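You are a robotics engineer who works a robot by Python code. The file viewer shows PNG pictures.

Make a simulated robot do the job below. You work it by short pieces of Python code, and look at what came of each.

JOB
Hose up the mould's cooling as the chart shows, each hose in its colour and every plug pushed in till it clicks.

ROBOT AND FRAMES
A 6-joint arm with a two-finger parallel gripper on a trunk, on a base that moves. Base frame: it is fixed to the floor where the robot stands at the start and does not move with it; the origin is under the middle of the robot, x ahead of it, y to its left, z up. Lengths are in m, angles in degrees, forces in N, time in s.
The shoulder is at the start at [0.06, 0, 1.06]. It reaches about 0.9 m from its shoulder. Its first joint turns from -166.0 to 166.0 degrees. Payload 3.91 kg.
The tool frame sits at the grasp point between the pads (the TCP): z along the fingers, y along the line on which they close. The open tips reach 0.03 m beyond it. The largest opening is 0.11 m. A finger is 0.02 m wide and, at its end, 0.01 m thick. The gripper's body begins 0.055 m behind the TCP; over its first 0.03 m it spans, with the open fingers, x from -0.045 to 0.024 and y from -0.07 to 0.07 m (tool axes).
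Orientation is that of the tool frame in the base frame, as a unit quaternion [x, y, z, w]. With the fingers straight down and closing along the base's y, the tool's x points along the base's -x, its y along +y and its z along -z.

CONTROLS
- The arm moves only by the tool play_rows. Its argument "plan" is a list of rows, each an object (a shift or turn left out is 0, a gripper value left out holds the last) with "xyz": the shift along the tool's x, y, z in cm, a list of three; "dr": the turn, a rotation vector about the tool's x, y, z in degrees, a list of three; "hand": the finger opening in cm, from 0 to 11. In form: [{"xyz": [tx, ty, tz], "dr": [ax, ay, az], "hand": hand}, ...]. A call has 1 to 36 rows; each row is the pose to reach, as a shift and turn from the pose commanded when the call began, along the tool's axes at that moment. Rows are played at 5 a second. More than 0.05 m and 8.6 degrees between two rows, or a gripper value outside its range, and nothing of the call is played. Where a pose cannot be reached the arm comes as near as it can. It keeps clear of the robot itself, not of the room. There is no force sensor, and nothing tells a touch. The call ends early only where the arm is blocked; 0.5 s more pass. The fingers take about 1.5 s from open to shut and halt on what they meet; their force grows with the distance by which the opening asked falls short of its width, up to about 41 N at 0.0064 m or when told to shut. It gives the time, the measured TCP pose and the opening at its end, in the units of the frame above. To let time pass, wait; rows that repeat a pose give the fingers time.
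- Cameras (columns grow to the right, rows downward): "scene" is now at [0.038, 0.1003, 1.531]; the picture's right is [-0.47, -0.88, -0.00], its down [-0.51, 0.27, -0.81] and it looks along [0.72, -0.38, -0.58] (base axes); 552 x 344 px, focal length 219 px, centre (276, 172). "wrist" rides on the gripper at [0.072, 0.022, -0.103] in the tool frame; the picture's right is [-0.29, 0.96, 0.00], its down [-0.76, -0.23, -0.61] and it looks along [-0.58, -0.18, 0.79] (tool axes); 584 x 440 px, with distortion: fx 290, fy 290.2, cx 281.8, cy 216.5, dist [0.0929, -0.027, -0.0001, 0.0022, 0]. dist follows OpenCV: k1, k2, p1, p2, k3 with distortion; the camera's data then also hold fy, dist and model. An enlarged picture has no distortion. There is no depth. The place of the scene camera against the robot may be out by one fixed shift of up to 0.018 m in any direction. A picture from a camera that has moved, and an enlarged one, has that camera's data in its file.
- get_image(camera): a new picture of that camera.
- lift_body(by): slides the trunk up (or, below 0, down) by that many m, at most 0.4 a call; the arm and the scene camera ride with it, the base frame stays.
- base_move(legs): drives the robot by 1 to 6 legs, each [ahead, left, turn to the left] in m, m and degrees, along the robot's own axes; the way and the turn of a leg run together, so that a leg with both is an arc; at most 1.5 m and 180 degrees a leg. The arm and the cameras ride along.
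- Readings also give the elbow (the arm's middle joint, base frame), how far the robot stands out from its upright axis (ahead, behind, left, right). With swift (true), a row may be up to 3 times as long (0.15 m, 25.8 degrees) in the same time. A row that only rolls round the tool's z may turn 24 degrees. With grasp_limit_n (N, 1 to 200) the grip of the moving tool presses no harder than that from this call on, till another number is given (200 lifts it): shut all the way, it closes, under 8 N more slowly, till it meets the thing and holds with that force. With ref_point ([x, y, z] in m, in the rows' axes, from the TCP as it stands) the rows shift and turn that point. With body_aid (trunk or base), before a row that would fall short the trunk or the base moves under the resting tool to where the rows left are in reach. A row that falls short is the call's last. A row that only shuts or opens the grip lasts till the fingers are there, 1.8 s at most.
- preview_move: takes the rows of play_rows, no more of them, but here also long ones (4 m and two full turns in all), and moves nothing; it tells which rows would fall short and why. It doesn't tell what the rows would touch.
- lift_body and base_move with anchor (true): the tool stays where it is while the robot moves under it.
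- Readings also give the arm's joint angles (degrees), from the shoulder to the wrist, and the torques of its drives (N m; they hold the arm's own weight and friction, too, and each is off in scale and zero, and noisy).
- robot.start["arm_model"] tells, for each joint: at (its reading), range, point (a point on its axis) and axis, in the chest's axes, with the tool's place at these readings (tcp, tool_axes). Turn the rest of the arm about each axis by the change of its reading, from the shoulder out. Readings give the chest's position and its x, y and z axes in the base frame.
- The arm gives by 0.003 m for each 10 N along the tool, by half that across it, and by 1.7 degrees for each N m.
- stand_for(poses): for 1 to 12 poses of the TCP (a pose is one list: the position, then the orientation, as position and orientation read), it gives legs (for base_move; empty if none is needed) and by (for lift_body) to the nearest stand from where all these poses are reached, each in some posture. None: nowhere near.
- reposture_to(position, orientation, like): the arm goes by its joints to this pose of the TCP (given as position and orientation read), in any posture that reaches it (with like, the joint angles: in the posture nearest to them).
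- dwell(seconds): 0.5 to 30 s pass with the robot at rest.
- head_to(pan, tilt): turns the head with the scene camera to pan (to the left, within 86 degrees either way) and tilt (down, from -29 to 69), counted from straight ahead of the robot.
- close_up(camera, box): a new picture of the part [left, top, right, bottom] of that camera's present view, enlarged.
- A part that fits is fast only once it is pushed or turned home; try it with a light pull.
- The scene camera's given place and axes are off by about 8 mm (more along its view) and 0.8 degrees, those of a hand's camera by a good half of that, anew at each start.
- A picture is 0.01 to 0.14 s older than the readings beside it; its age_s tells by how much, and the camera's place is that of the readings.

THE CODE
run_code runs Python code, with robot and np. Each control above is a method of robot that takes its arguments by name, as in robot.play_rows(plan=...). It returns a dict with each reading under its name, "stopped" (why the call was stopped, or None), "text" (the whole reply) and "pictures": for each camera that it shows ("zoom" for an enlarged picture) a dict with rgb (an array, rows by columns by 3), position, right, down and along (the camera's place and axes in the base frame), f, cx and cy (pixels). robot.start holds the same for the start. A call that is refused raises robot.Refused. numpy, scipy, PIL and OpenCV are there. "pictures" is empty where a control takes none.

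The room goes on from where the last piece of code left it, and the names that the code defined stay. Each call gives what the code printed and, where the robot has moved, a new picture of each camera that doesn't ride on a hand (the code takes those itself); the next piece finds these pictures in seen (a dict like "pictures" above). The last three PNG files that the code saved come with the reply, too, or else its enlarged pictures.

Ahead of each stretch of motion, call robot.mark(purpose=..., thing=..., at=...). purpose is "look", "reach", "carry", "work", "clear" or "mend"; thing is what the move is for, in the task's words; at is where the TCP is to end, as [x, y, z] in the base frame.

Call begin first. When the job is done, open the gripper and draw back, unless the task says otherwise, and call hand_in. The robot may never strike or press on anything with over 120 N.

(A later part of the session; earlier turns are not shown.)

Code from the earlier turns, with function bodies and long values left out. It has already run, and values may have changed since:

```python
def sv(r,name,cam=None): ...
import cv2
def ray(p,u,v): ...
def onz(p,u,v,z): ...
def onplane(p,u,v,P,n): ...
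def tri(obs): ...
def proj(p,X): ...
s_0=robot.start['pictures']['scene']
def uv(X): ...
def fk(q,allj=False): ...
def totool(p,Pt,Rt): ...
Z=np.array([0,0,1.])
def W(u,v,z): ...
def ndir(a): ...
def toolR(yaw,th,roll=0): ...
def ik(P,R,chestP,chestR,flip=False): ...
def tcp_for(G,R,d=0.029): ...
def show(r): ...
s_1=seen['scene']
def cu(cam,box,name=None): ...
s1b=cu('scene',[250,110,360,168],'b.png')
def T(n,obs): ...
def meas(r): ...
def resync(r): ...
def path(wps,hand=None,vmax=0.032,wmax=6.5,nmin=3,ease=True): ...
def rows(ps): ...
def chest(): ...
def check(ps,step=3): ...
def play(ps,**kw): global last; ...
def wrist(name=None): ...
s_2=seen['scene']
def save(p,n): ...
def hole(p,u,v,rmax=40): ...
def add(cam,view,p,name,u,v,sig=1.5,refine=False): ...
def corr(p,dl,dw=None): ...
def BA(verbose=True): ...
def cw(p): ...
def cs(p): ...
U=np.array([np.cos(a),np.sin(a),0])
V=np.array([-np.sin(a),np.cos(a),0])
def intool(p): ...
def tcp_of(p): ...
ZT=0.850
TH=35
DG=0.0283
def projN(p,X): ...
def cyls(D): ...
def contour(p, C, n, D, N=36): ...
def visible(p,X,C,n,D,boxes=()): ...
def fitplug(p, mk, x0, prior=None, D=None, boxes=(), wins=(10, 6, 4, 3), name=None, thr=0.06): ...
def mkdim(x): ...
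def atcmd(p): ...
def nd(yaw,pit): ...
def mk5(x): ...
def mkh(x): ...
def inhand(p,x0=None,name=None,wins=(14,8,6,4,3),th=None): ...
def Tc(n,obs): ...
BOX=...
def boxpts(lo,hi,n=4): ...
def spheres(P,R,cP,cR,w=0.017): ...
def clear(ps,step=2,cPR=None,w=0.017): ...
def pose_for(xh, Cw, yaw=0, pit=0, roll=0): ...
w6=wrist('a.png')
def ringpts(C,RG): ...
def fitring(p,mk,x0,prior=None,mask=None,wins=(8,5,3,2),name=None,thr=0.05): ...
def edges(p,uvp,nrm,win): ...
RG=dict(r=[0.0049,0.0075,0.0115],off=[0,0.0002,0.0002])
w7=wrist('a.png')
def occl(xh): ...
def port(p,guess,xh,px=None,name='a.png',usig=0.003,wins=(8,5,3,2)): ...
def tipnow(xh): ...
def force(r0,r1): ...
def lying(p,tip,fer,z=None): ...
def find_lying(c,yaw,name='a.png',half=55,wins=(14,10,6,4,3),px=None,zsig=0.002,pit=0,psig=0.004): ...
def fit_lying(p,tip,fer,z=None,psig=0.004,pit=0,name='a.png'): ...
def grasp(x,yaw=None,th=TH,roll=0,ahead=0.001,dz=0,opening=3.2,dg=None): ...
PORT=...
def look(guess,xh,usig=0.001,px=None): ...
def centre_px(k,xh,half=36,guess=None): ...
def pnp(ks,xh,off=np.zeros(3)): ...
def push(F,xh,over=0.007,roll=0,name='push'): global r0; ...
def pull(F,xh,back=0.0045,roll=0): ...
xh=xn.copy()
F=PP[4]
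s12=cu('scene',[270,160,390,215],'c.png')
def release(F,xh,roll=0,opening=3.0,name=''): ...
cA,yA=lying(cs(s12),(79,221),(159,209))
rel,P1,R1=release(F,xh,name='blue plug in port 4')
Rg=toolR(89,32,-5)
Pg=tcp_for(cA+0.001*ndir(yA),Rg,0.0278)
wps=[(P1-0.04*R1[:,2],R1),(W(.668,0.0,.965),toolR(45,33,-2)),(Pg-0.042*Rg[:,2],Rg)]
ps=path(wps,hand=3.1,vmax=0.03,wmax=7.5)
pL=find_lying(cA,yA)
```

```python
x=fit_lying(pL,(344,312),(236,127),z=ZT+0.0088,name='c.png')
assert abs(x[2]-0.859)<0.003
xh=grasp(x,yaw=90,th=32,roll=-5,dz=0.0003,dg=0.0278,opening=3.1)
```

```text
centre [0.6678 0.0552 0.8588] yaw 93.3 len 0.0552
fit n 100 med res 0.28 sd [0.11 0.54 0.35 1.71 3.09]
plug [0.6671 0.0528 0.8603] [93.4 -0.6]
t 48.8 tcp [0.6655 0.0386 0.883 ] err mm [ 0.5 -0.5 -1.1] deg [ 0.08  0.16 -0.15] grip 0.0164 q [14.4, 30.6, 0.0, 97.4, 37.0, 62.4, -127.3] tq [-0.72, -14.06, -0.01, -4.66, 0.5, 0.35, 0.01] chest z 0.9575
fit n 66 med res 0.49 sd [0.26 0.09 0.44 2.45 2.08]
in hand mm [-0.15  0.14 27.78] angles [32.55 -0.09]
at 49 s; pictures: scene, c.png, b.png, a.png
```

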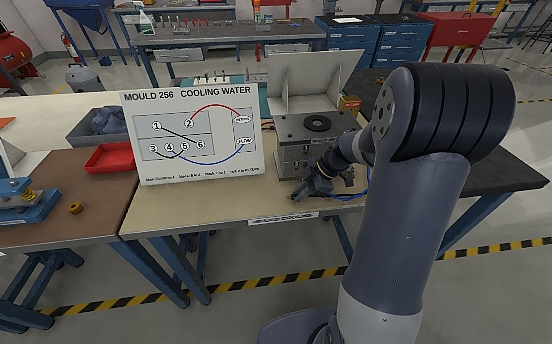

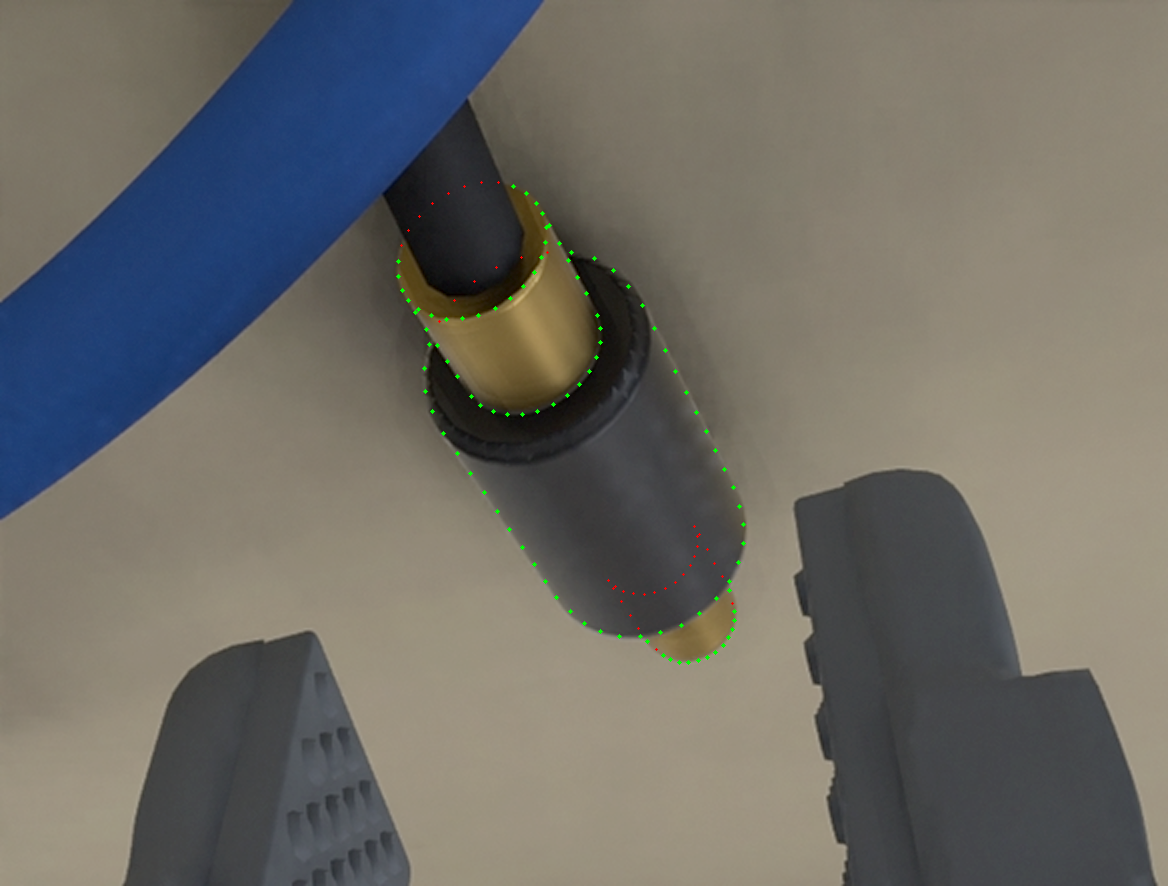

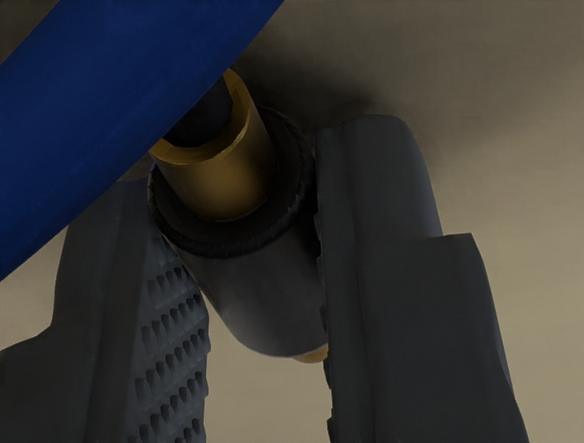

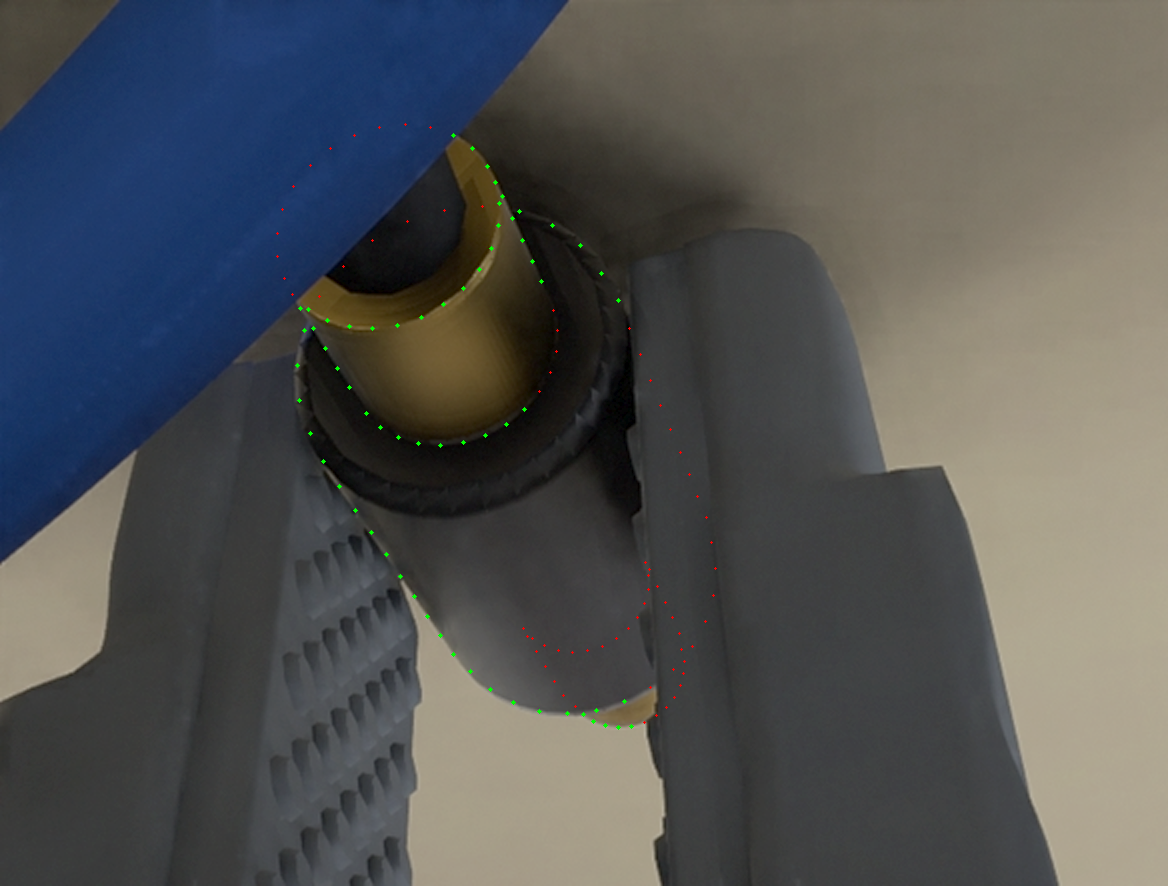

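```python
xh[4]*=0.5
RG['r']=list(np.array([0.00485,0.00745,0.0115])*0.997)
OFF=W(0.001,-0.0004,0.0004)
robot.mark(purpose='carry',thing='black hose plug to port 3',at=pose_for(xh,PORT[3]-0.015*U)[0].tolist())
wps=[pose_for(xh,W(.672,.066,.882),80,0,-5),pose_for(xh,W(.692,.066,.902),45,0,-3),pose_for(xh,PORT[3]+OFF-0.045*U+0.005*V+0.001*Z)]
ps=path(wps,vmax=0.025,wmax=6.5);clear(ps);clear([pose_for(xh,PORT[3]-0.014*U)+(0,)])
```

```text
0 [0.665 0.042 0.888] [  14.   29.   98.   37.   62. -126.] [(6, 'finger', 'table'), (14, 'body', 'plug4'), (24, 'finger', 'plug4')]
2 [0.668 0.052 0.908] [  13.   25.  101.   40.   57. -115.] [(23, 'body', 'top')]
4 [0.674 0.055 0.918] [  11.   21.  104.   42.   51. -104.] [(19, 'body', 'top')]
6 [0.679 0.056 0.924] [  9.  19. 106.  41.  43. -90.] [(16, 'body', 'top'), (24, 'body', 'mould')]
8 [0.682 0.056 0.926] [  7.  17. 108.  38.  36. -74.] [(19, 'body', 'top')]
10 [0.685 0.053 0.927] [  4.  15. 110.  31.  29. -55.] [(23, 'body', 'top')]
12 [0.687 0.049 0.928] [  1.  14. 111.  18.  24. -29.] []
14 [0.688 0.044 0.928] [ -2.  14. 111.   1.  23.  -2.] [(23, 'finger', 'plug4')]
15 [0.688 0.043 0.928] [ -2.  14. 111.  -1.  23.   2.] [(23, 'finger', 'plug4')]
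0 [0.718 0.038 0.927] [ -1.  18. 106.  -0.  23.   0.] [(4, 'finger', 'mould'), (16, 'body', 'top'), (16, 'finger', 'base'), (16, 'finger', 'plug4')]
at 49 s; pictures: none, as the robot has not moved
```

```python
r=play(ps)
F,xn=look(PORT[3]+OFF,xh)
s13=cu('scene',[265,160,400,225])
```

```text
t 52.6 tcp [0.6895 0.0434 0.9287] err mm [1.6 0.5 0.5] deg [-0.05  0.01 -0.16] grip 0.0164 q [-2.1, 14.3, 0.0, 110.5, -1.9, 22.6, 2.7] tq [-0.19, -10.08, 0.18, -5.81, -0.06, -0.65, 0.01] chest z 0.9575
fit n 71 med res 0.45 sd [0.24 0.09 0.41 2.32 2.31]
in hand mm [-0.3   0.03 28.29] angles [32.39  0.21]
ring n 51 med 0.2 sd [1.01 0.2  0.41]
port (cmd frame) [0.7479 0.0384 0.9023] vs guess mm [-0.1  0.4 -1.6]
port - tip mm [15.5494 -4.6658 -2.3723] axis [1.     0.0045 0.0027]
pic tcp - cmd [0.4095 1.1893 0.4528]
at 53 s; pictures: scene, c.png, b.png, a.png
```

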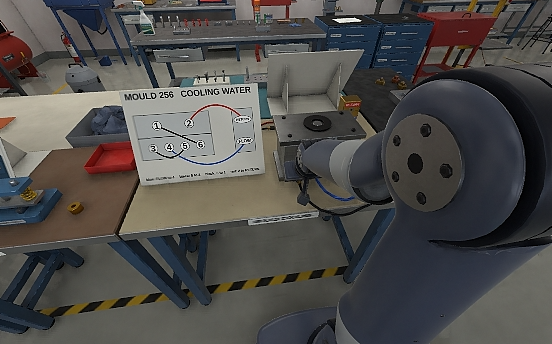

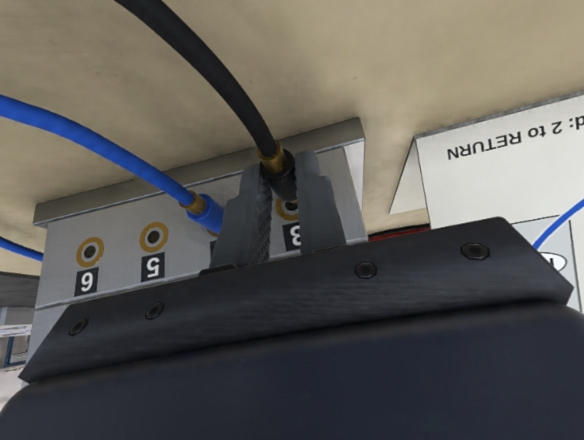

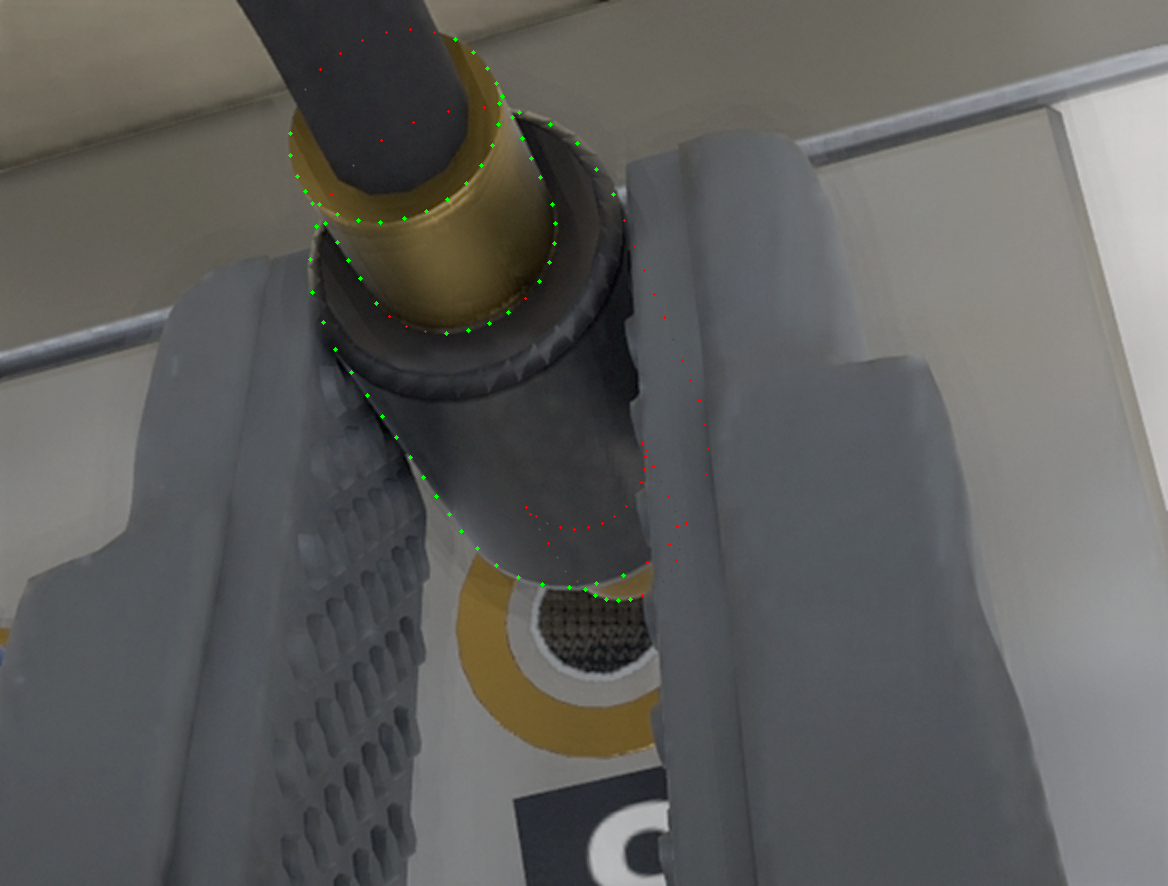

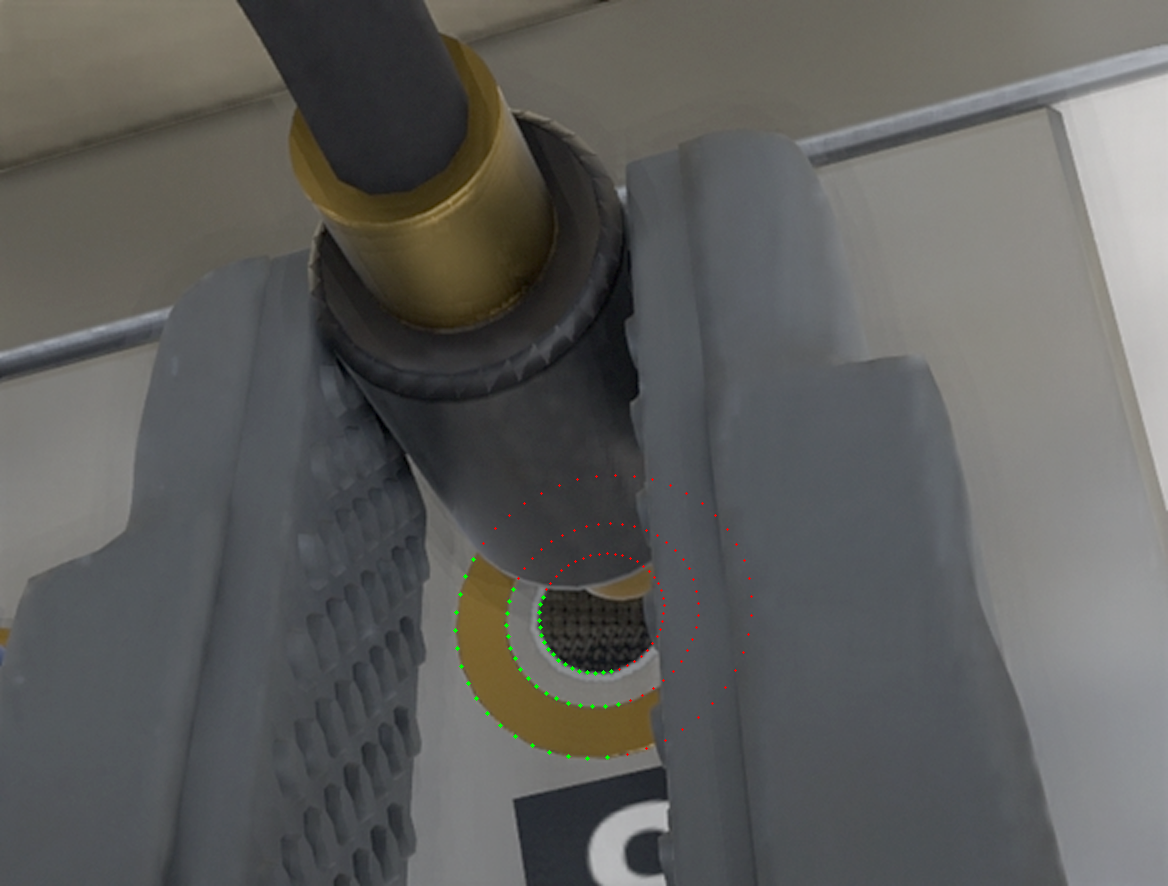

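```python
PP,ob=pnp([3,5,6],xn,off=W(0,0,-0.001));print(uv(PP[3]))
assert np.linalg.norm((PP[3]-F)*[1,1,2])<0.003
xh=xn.copy();xh[4]*=0.5;F=PP[3]
pa=push(F,xh,name='push black plug into port 3')
```

```text
ring n 52 med 0.25 sd [0.05 0.04 5.9 ]
ring n 144 med 0.26 sd [0.02 0.02 1.51]
ring n 144 med 0.26 sd [0.02 0.02 1.64]
shift mm [ 0.3  0.  -1.4] rot [ 0.27  0.   -0.14] res [-0.  -0.2 -0.1  0.1  0.1  0.1] scale [np.float64(-0.006), np.float64(0.002), np.float64(0.004)]
[0.7475 0.0384 0.9025]
t 54.6 tcp [0.7167 0.0378 0.9277] err mm [-7.4 -0.6  1.5] deg [-0.15  0.46 -0.  ] grip 0.0164 q [-1.3, 18.7, 0.0, 105.0, -0.6, 24.5, 0.8] tq [-1.12, -9.3, 0.15, -11.49, -0.1, -3.03, -0.07] chest z 0.9583
force [14.3  1.4 -2.3]
pic tcp - cmd [-8.2584  0.1802  1.7454]
at 55 s; pictures: scene, a.png
```

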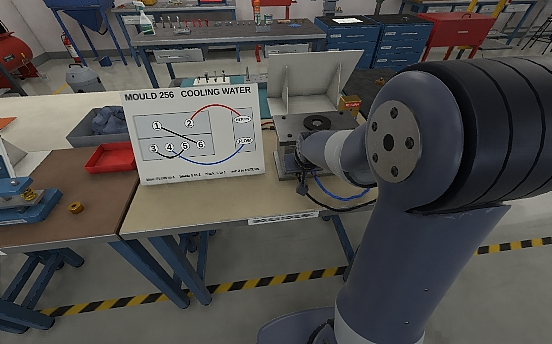

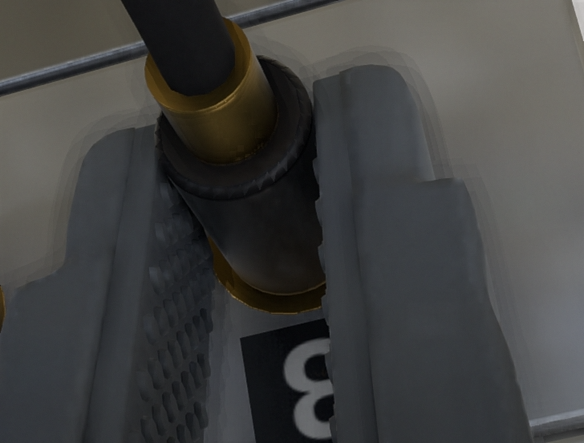

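```python
pb=pull(F,xh,back=0.007)
s14=cu('scene',[280,165,400,225],'c.png')
```

```text
t 55.5 tcp [0.7167 0.0387 0.9271] err mm [6.7 0.2 0.9] deg [-0.18 -0.9   0.03] grip 0.0164 q [-1.3, 17.8, 0.0, 106.7, -0.6, 22.1, 0.8] tq [0.56, -9.56, 0.14, -0.75, -0.2, 1.86, 0.02] chest z 0.9582
force [-13.1  -1.7   0.5]
pic tcp - cmd [5.0688 1.8887 0.6454]
at 56 s; pictures: scene, b.png, c.png
```

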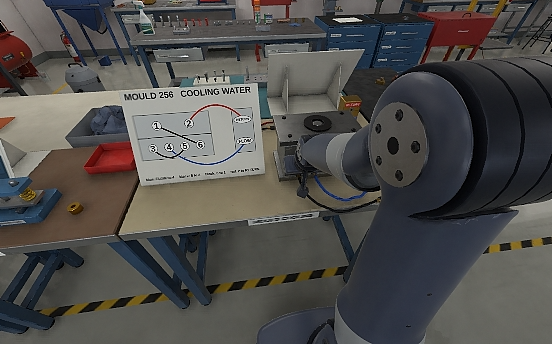

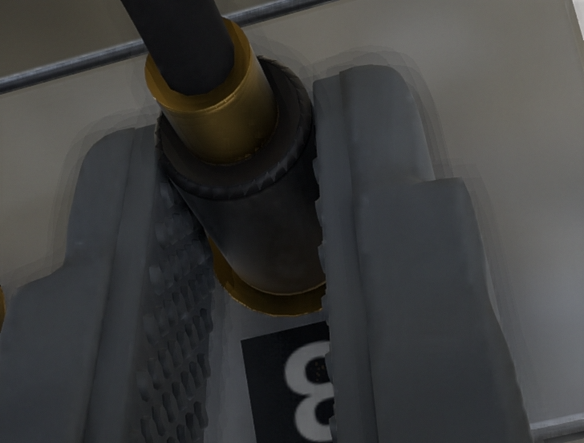

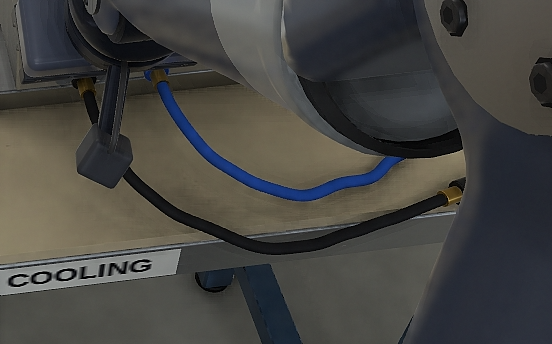

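```python
pp=cs(s14);a=onz(pp,441,198,ZT+.0088);b=onz(pp,462,192,ZT+.0088);print(uv(a),uv(b),uv(onz(pp,380,220,ZT+.006)),uv(onz(pp,280,248,ZT+.006)),uv(onz(pp,0,262,ZT)),uv(onz(pp,440,212,ZT)))
n=(b-a)/np.linalg.norm(b-a);yA=np.degrees(np.arctan2(n@V,n@U));cA=a+0.027*n;print(uv(cA),yA)
BOX['plug3']=([0.704,0.029,0.894],[0.747,0.048,0.913])
rel,P1,R1=release(F+0.0007*Z+0.0007*U,xh,name='black plug in port 3')
r=play(rel)
Rg=toolR(yA,33);Pg=tcp_for(cA+0.001*ndir(yA),Rg,0.028)
robot.mark(purpose='reach',thing='front black hose, free plug',at=Pg.tolist())
wps=[(P1-0.04*R1[:,2],R1),(W(.655,-0.06,.975),toolR(-30,33)),(Pg-0.05*Rg[:,2],Rg)]
ps=path(wps,hand=3.3,vmax=0.033,wmax=7);clear(ps,w=0.032)
```

```text
[ 0.6144 -0.1883  0.8588] [ 0.6171 -0.2048  0.8588] [ 0.6053 -0.1415  0.856 ] [ 0.5939 -0.0677  0.856 ] [0.6153 0.1136 0.85  ] [ 0.6093 -0.188   0.85  ]
[ 0.6187 -0.215   0.8588] -80.92287437567265
t 56.2 tcp [0.7168 0.0389 0.9269] err mm [0.8 0.5 0. ] deg [ 0.03 -0.13  0.13] grip 0.0304 q [-1.2, 18.3, 0.0, 105.8, -0.1, 23.4, 0.4] tq [-0.59, -9.94, -0.29, -6.11, -0.05, -0.43, -0.07] chest z 0.9583
0 [0.712 0.038 0.934] [ -1.  17. 106.  -0.  25.   1.] [(0, 'finger', 'plug3'), (10, 'finger', 'mould'), (10, 'finger', 'plug4'), (16, 'body', 'top')]
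2 [0.68  0.023 0.968] [ -0.   9. 109.  -4.  30.   7.] []
4 [ 0.664 -0.028  0.974] [  5.   7. 110. -14.  32.  23.] []
6 [ 0.653 -0.066  0.975] [  7.   7. 110. -23.  35.  40.] []
8 [ 0.64  -0.098  0.971] [  9.   8. 109. -31.  39.  56.] []
10 [ 0.627 -0.132  0.958] [ 12.  11. 108. -36.  43.  70.] []
12 [ 0.616 -0.162  0.937] [ 15.  16. 107. -40.  46.  84.] []
14 [ 0.612 -0.174  0.924] [ 16.  19. 106. -41.  48.  91.] []
at 56 s; pictures: scene
```

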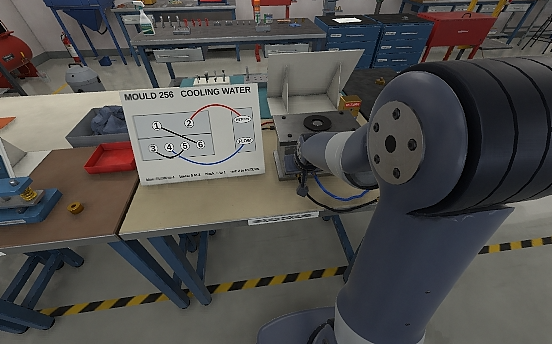

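```python
r=play(ps)
pL=find_lying(cA,yA);print(projN(atcmd(pL),np.array([cA,cA+0.029*ndir(yA),cA-0.027*ndir(yA)])))
```

```text
t 59.7 tcp [ 0.6107 -0.1729  0.9245] err mm [-1.4  1.1  0.3] deg [ 0.13  0.16 -0.07] grip 0.0335 q [15.7, 18.9, 0.0, 105.8, -41.3, 47.6, 90.7] tq [-0.46, -9.8, 0.19, -5.82, -0.54, 0.03, -0.08] chest z 0.9583
pic tcp - cmd [-3.1741  0.486  -0.0926]
[[294.0417 220.1597]
 [331.0078 306.523 ]
 [248.9994 114.9278]]
at 60 s; pictures: scene, c.png, b.png
```

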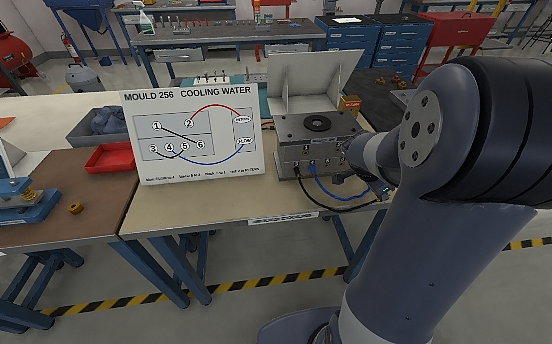

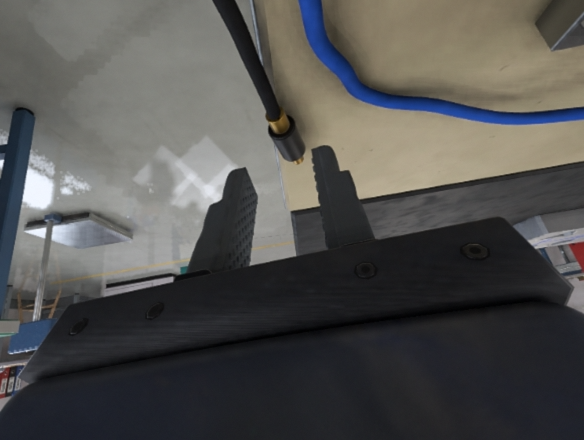

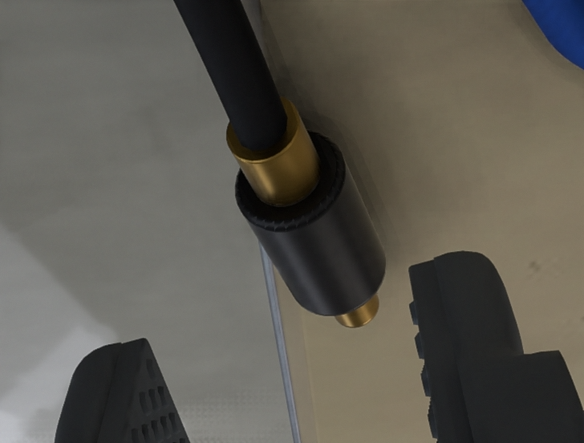

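```python
x=fit_lying(pL,(356,308),(263,131),z=ZT+0.0088,name='c.png',psig=0.01)
assert abs(x[2]-0.859)<0.003
xh=grasp(x,th=33,dz=-0.0005,dg=0.028,opening=3.3)
```

```text
centre [ 0.6218 -0.218   0.8588] yaw -77.5 len 0.0548
fit n 100 med res 0.39 sd [0.04 0.58 0.38 1.76 3.35]
plug [ 0.6217 -0.2152  0.8607] [-77.6  -0.2]
t 62.1 tcp [ 0.6188 -0.2012  0.8829] err mm [ 0.2  0.1 -0.7] deg [ 0.26  0.25 -0.06] grip 0.0162 q [20.1, 25.3, 0.0, 106.0, -46.0, 39.0, 90.8] tq [-0.33, -12.19, 0.19, -5.32, -0.41, 0.07, -0.04] chest z 0.9583
fit n 72 med res 0.32 sd [0.21 0.08 0.37 2.23 1.89]
in hand mm [ 2.1   0.12 26.95] angles [33.03 -0.52]
at 62 s; pictures: scene, c.png, b.png, a.png
```

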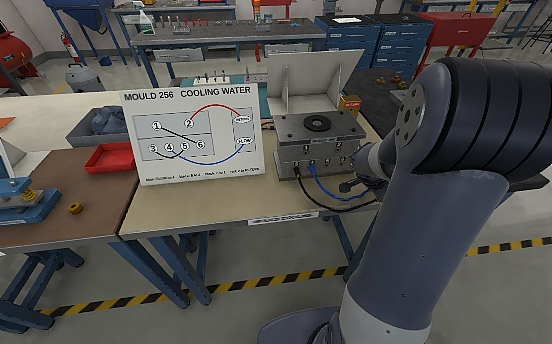

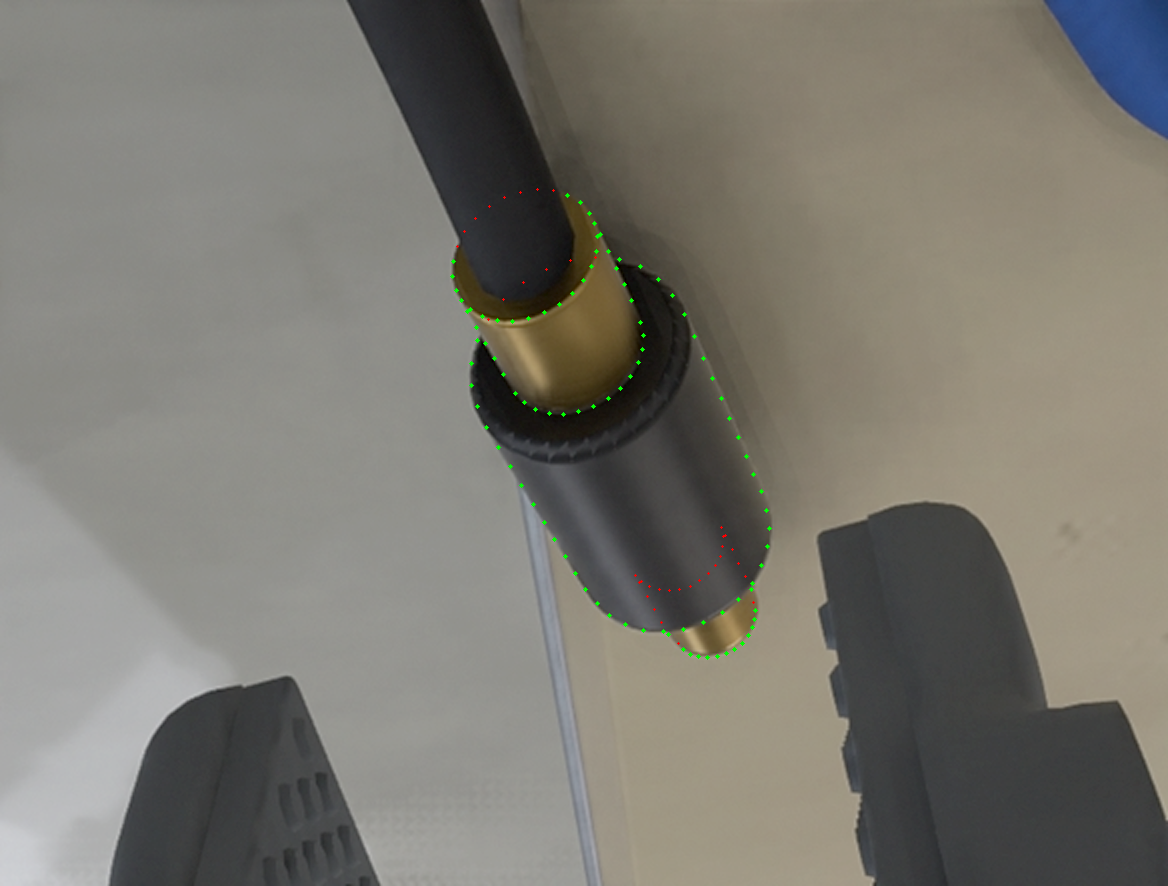

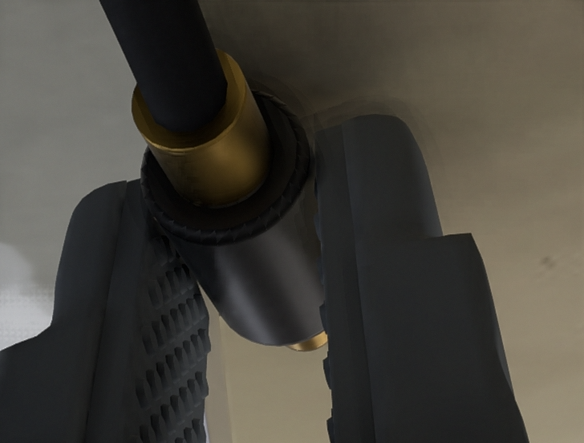

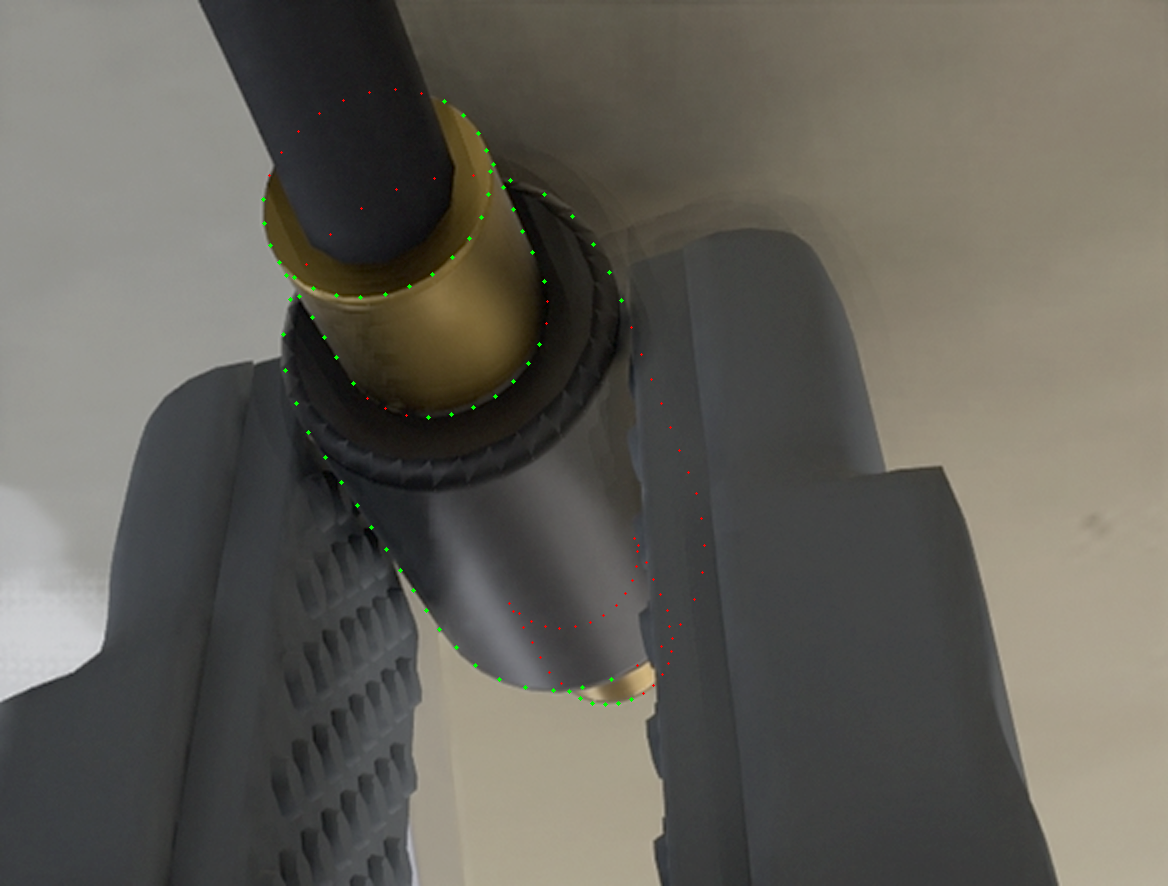

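```python
xh[4]*=0.5
OFF=W(0.0008,-0.0002,-0.0003)
robot.mark(purpose='carry',thing='black hose plug to port 5',at=pose_for(xh,PORT[5]-0.015*U)[0].tolist())
wps=[pose_for(xh,W(.624,-.208,.888),-73),pose_for(xh,W(.652,-.15,.925),-42),pose_for(xh,W(.685,-.082,.917),-10),pose_for(xh,PORT[5]+OFF-0.045*U+0.004*V+0.001*Z)]
ps=path(wps,vmax=0.028,wmax=6.5);clear(ps,3)
r=play(ps)
F,xn=look(PORT[5]+OFF,xh)
```

```text
0 [ 0.619 -0.2    0.89 ] [ 20.  24. 106. -46.  39.  89.] [(10, 'finger', 'table')]
3 [ 0.627 -0.177  0.935] [ 19.  16. 108. -37.  36.  67.] []
6 [ 0.642 -0.143  0.949] [ 18.  12. 109. -26.  30.  42.] []
9 [ 0.656 -0.108  0.946] [ 18.  11. 111.  -7.  25.  11.] []
12 [ 0.678 -0.073  0.937] [ 17.  14. 110.  15.  25. -24.] []
14 [ 0.69  -0.062  0.928] [ 16.  16. 108.  23.  25. -36.] [(15, 'finger', 'plug4')]
t 65.4 tcp [ 0.6899 -0.0612  0.9275] err mm [ 0.1  0.8 -0.4] deg [ 0.2  -0.05 -0.09] grip 0.0162 q [16.3, 16.5, 0.0, 108.2, 22.9, 25.2, -35.5] tq [-0.24, -10.63, 0.13, -5.99, 0.19, -0.32, -0.07] chest z 0.9583
fit n 76 med res 0.49 sd [0.24 0.09 0.42 2.23 2.08]
in hand mm [ 2.21  0.08 27.02] angles [33.06 -0.89]
ring n 54 med 0.23 sd [1.05 0.2  0.42]
port (cmd frame) [ 0.7483 -0.0659  0.9031] vs guess mm [ 0.5 -0.1 -0.1]
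port - tip mm [16.5496 -3.7264 -0.9651] axis [ 0.9999 -0.011  -0.0005]
pic tcp - cmd [-0.1894 -0.4614 -0.1614]
at 65 s; pictures: scene, c.png, b.png, a.png
```

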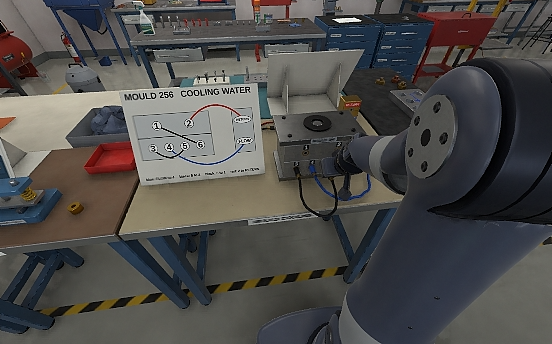

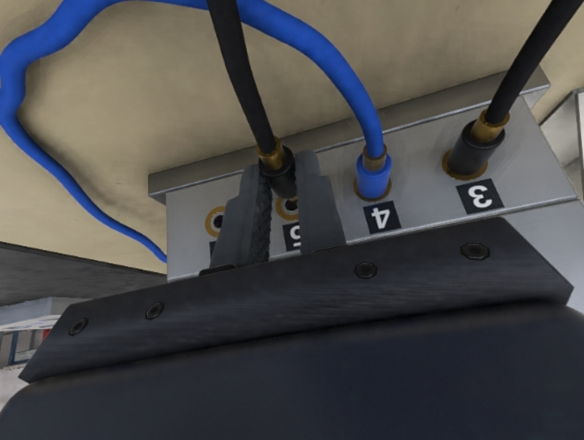

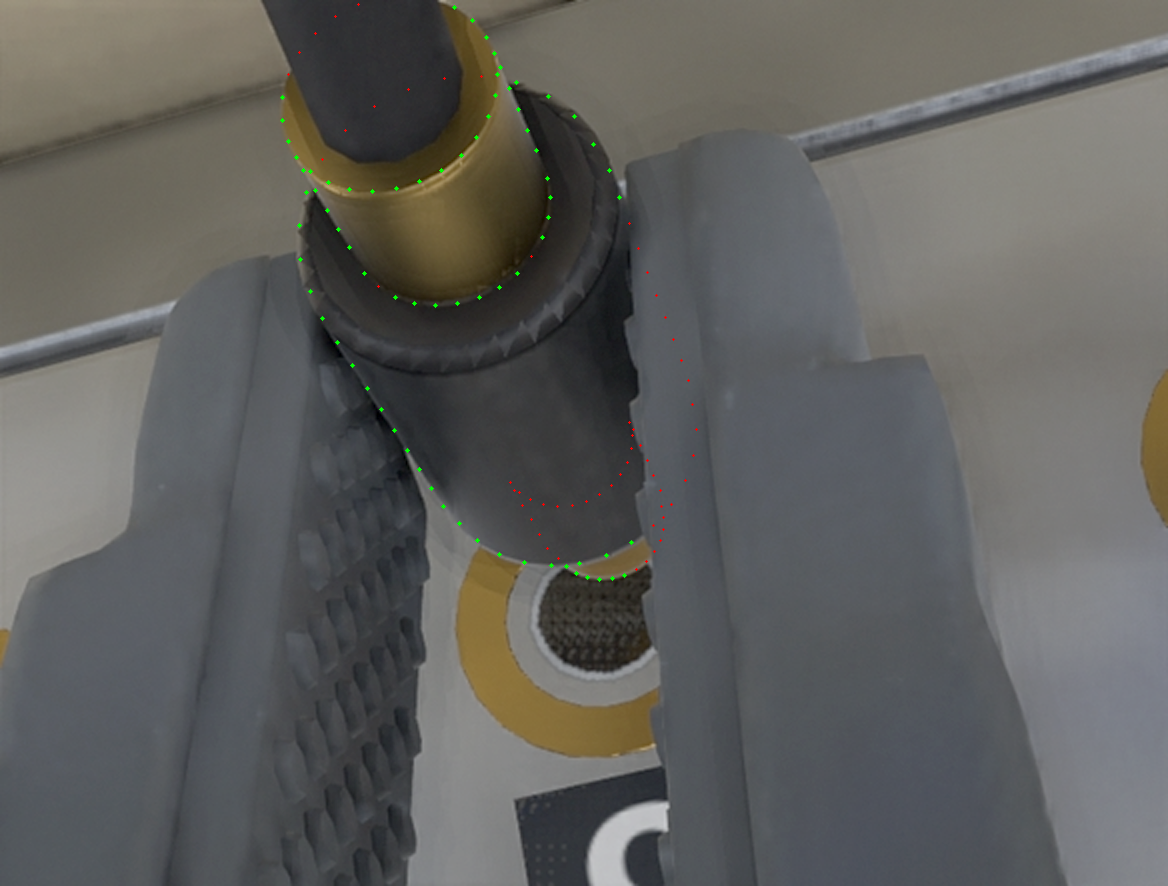

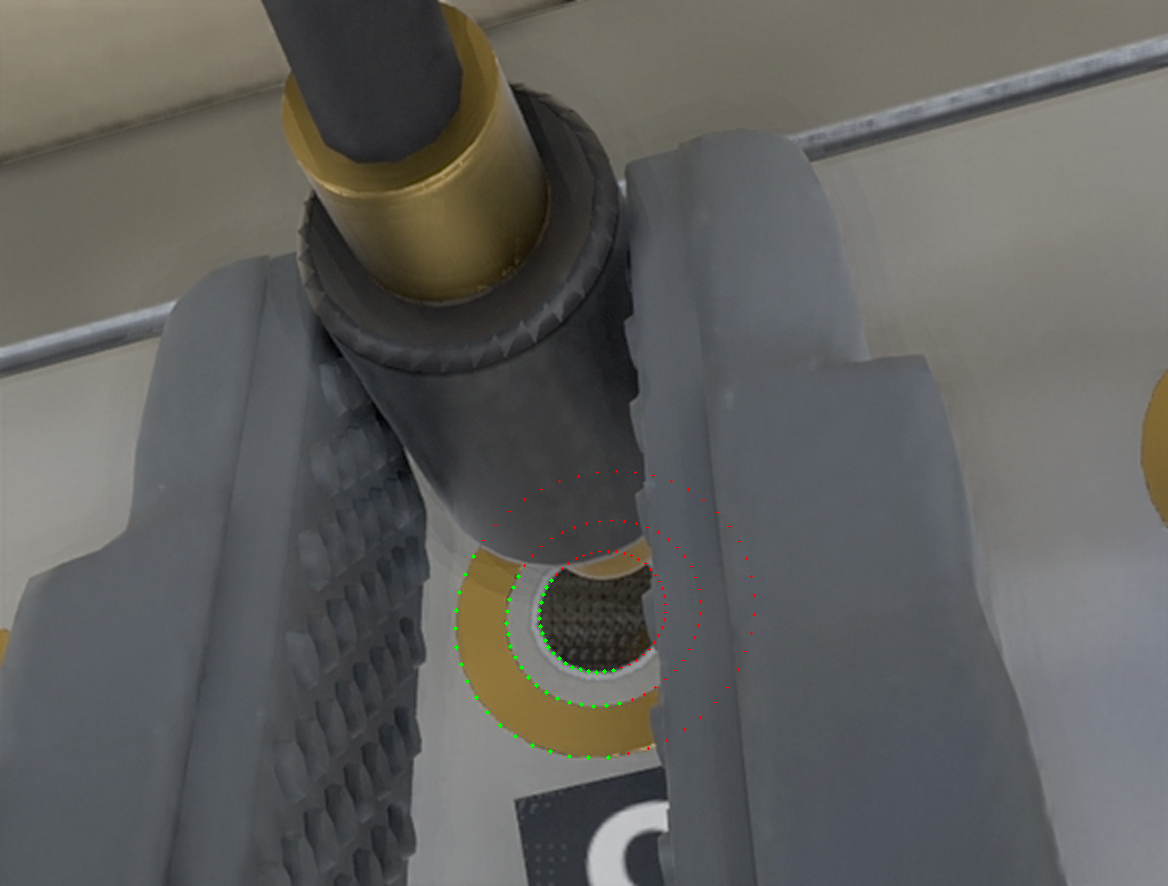

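```python
xh=xn.copy();xh[4]*=0.6;F=F+0.0004*Z
pa=push(F,xh,name='push black plug into port 5')
```

```text
t 67.4 tcp [ 0.7185 -0.0664  0.9292] err mm [-8.9 -0.3  1.9] deg [0.29 0.62 0.18] grip 0.0162 q [15.5, 20.8, 0.0, 102.2, 20.5, 27.3, -32.8] tq [-3.31, -9.91, 0.03, -12.3, 1.02, -2.99, -0.09] chest z 0.959
force [19.7  1.7 -3.4]
pic tcp - cmd [-8.6705  0.9936  2.0561]
at 67 s; pictures: scene, a.png
```

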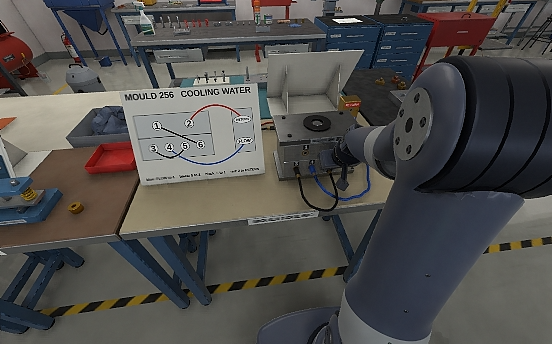

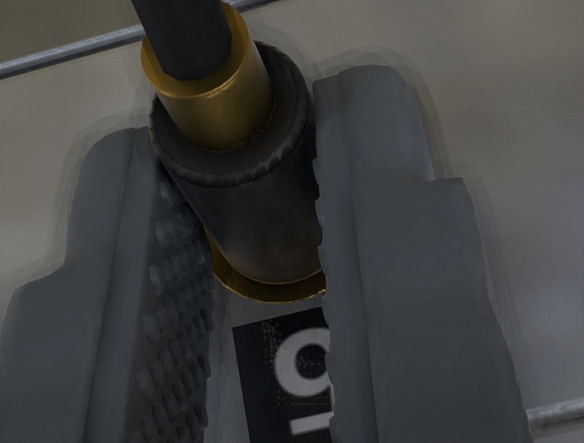

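```python
F=F+0.001*Z
pb=pull(F,xh,back=0.0065)
s15=cu('scene',[245,60,375,145],'c.png')
```

```text
t 68.3 tcp [ 0.7182 -0.0656  0.9276] err mm [ 4.3  0.5 -0.7] deg [ 0.02 -0.39  0.05] grip 0.0162 q [15.8, 20.1, 0.0, 103.5, 22.4, 25.8, -34.9] tq [0.11, -11.41, 0.09, -3.29, -0.29, 0.65, 0.02] chest z 0.9581
force [-7.8  0.   1.7]
pic tcp - cmd [ 3.2545  1.4752 -0.5622]
at 68 s; pictures: scene, b.png, c.png
```

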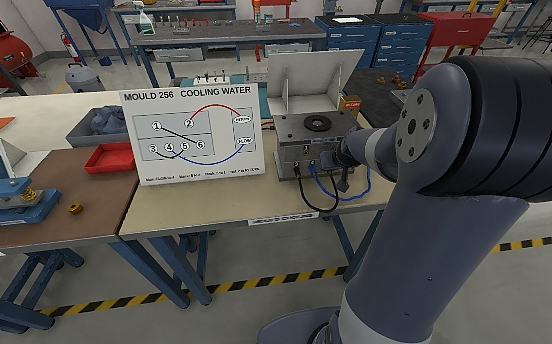

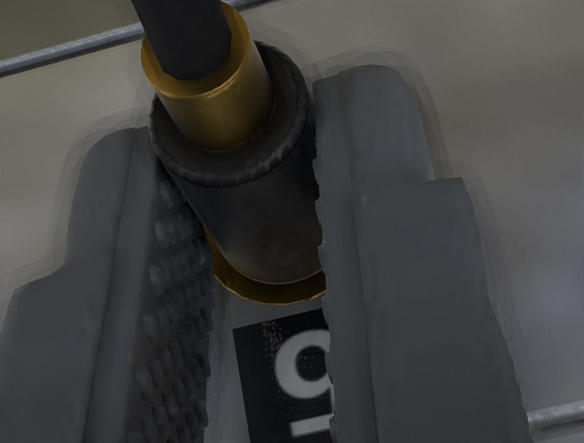

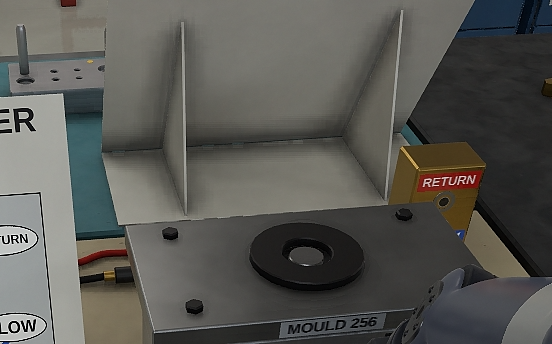

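```python
s_4=seen['scene']
def crop(p,box,k=4):
    l,t,r_,b=box;q={kk:v for kk,v in p.items() if not kk.startswith('_')}
    q['rgb']=cv2.resize(p['rgb'][t:b,l:r_],None,fx=k,fy=k,interpolation=cv2.INTER_CUBIC);q['f']=p['f']*k;q['cx']=(p['cx']-l+.5)*k-.5;q['cy']=(p['cy']-t+.5)*k-.5;return q
c0=crop(s_0,[135,90,340,205]);c1=crop(s_1,[130,65,370,205]);c2=crop(s_2,[100,30,375,185])
save(c0,'a.png');save(c1,'b.png');save(c2,'c.png')
```

```text
at 68 s; pictures: a.png, b.png, c.png
```

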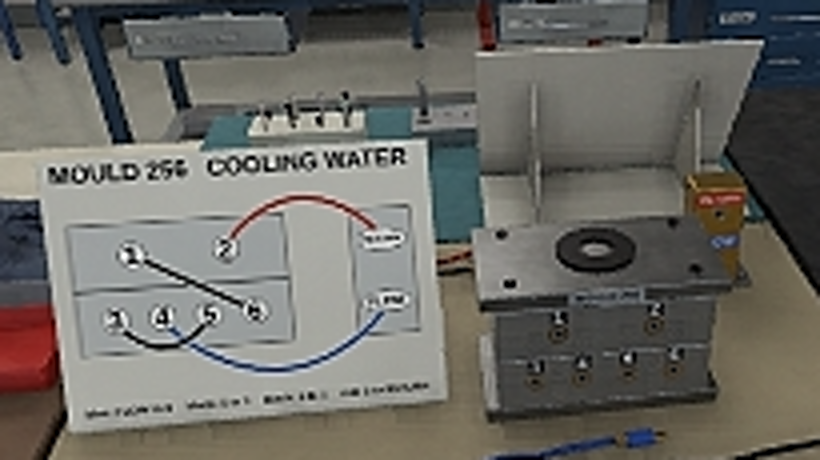

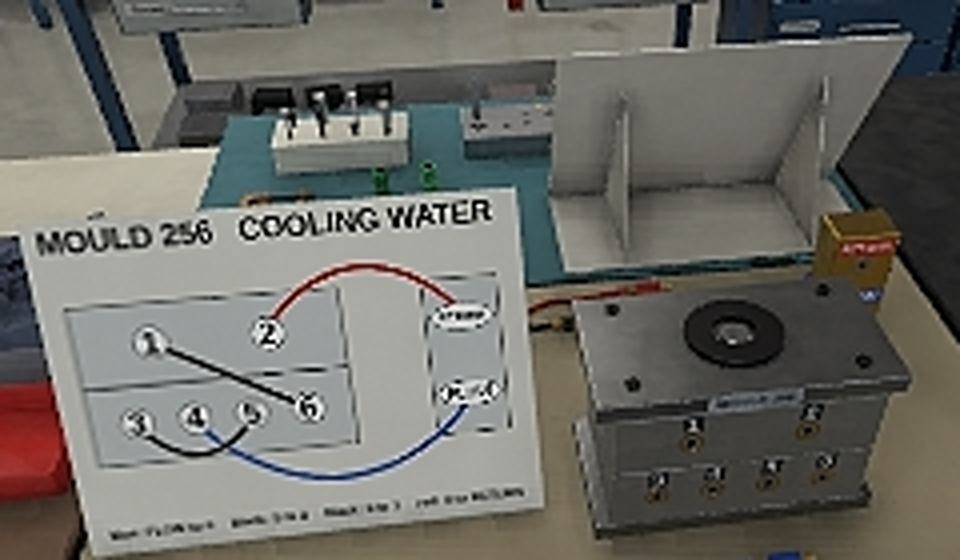

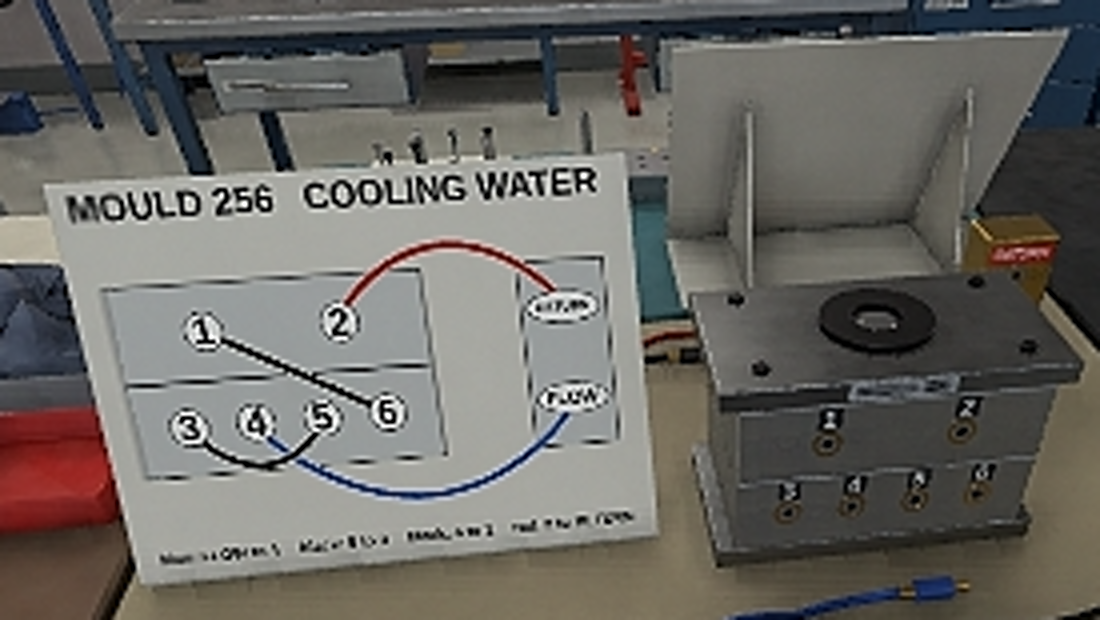

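```python
for n,a,b,c in [('TL',(34,149),(18,220),(44,186)),('TR',(427,141),(514,187),(624,153)),('BL',(70,433),(94,557),(141,586)),('BR',(447,399),(545,507),(657,534)),('wTL',(476,49),(557,55),(671,45)),('wTR',(763,42),(912,35),(1067,31)),('wHinge',(480,175),(549,197),(667,240))]:
    Tc(n,[(c0,*a),(c1,*b),(c2,*c)])
print('w base',uv(onz(cs(c1),564,271,0.85)),'table back',uv(onz(cs(s1b),57,162,ZT)))
lying(cs(s1b),(239,161),(184,166))
print('C fer',uv(onz(cs(s1b),91,209,ZT+.0088)),uv(onz(cs(s1b),103,208,ZT+.0088)),uv(onz(cs(s15),104,277,ZT+.0088)),uv(onz(cs(s15),115,276,ZT+.0088)))
print('red hose',[uv(onz(cs(s1b),u,v,ZT+.005)) for u,v in[(150,171),(100,177),(60,190)]])
print('red tip wrist',uv(onz(cw(w7),448,153,ZT+.0088)),uv(onz(cw(w6),455,139,ZT+.0088)))
print('manif top',[uv(onz(cs(s15),u,v,1.005)) for u,v in[(403,146),(468,142),(487,166),(416,171)]])
```

```text
TL [0.9593 0.559  1.1164] [0.0082, 0.0029, 0.0055]
TR [0.9509 0.1365 1.1108] [0.0015, 0.0011, 0.0011]
BL [0.7977 0.5577 0.8558] [0.0009, 0.0005, 0.0007]
BR [0.7899 0.1393 0.8596] [0.0003, 0.0007, 0.0007]
wTL [1.2335 0.0634 1.1164] [0.0036, 0.0026, 0.0018]
wTR [ 1.2243 -0.3533  1.1124] [0.0009, 0.0007, 0.0006]
wHinge [1.386  0.0626 0.8505] [0.003, 0.0006, 0.0031]
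w base [1.1955 0.0664 0.85  ] table back [1.162  0.1185 0.85  ]
centre [ 1.1225 -0.0318  0.8588] yaw -90.4 len 0.0558
C fer [1.0685 0.0951 0.8588] [1.0683 0.0836 0.8588] [1.0666 0.0956 0.8588] [1.0666 0.0835 0.8588]
red hose [array([1.125, 0.029, 0.855]), array([1.123 , 0.0795, 0.855 ]), array([1.1081, 0.1208, 0.855 ])]
red tip wrist [ 1.132  -0.0558  0.8588] [ 1.1261 -0.058   0.8588]
manif top [array([ 1.0264, -0.2001,  1.005 ]), array([ 1.0243, -0.2664,  1.005 ]), array([ 0.9737, -0.2634,  1.005 ]), array([ 0.975 , -0.1936,  1.005 ])]
at 68 s; pictures: none, as the robot has not moved
```

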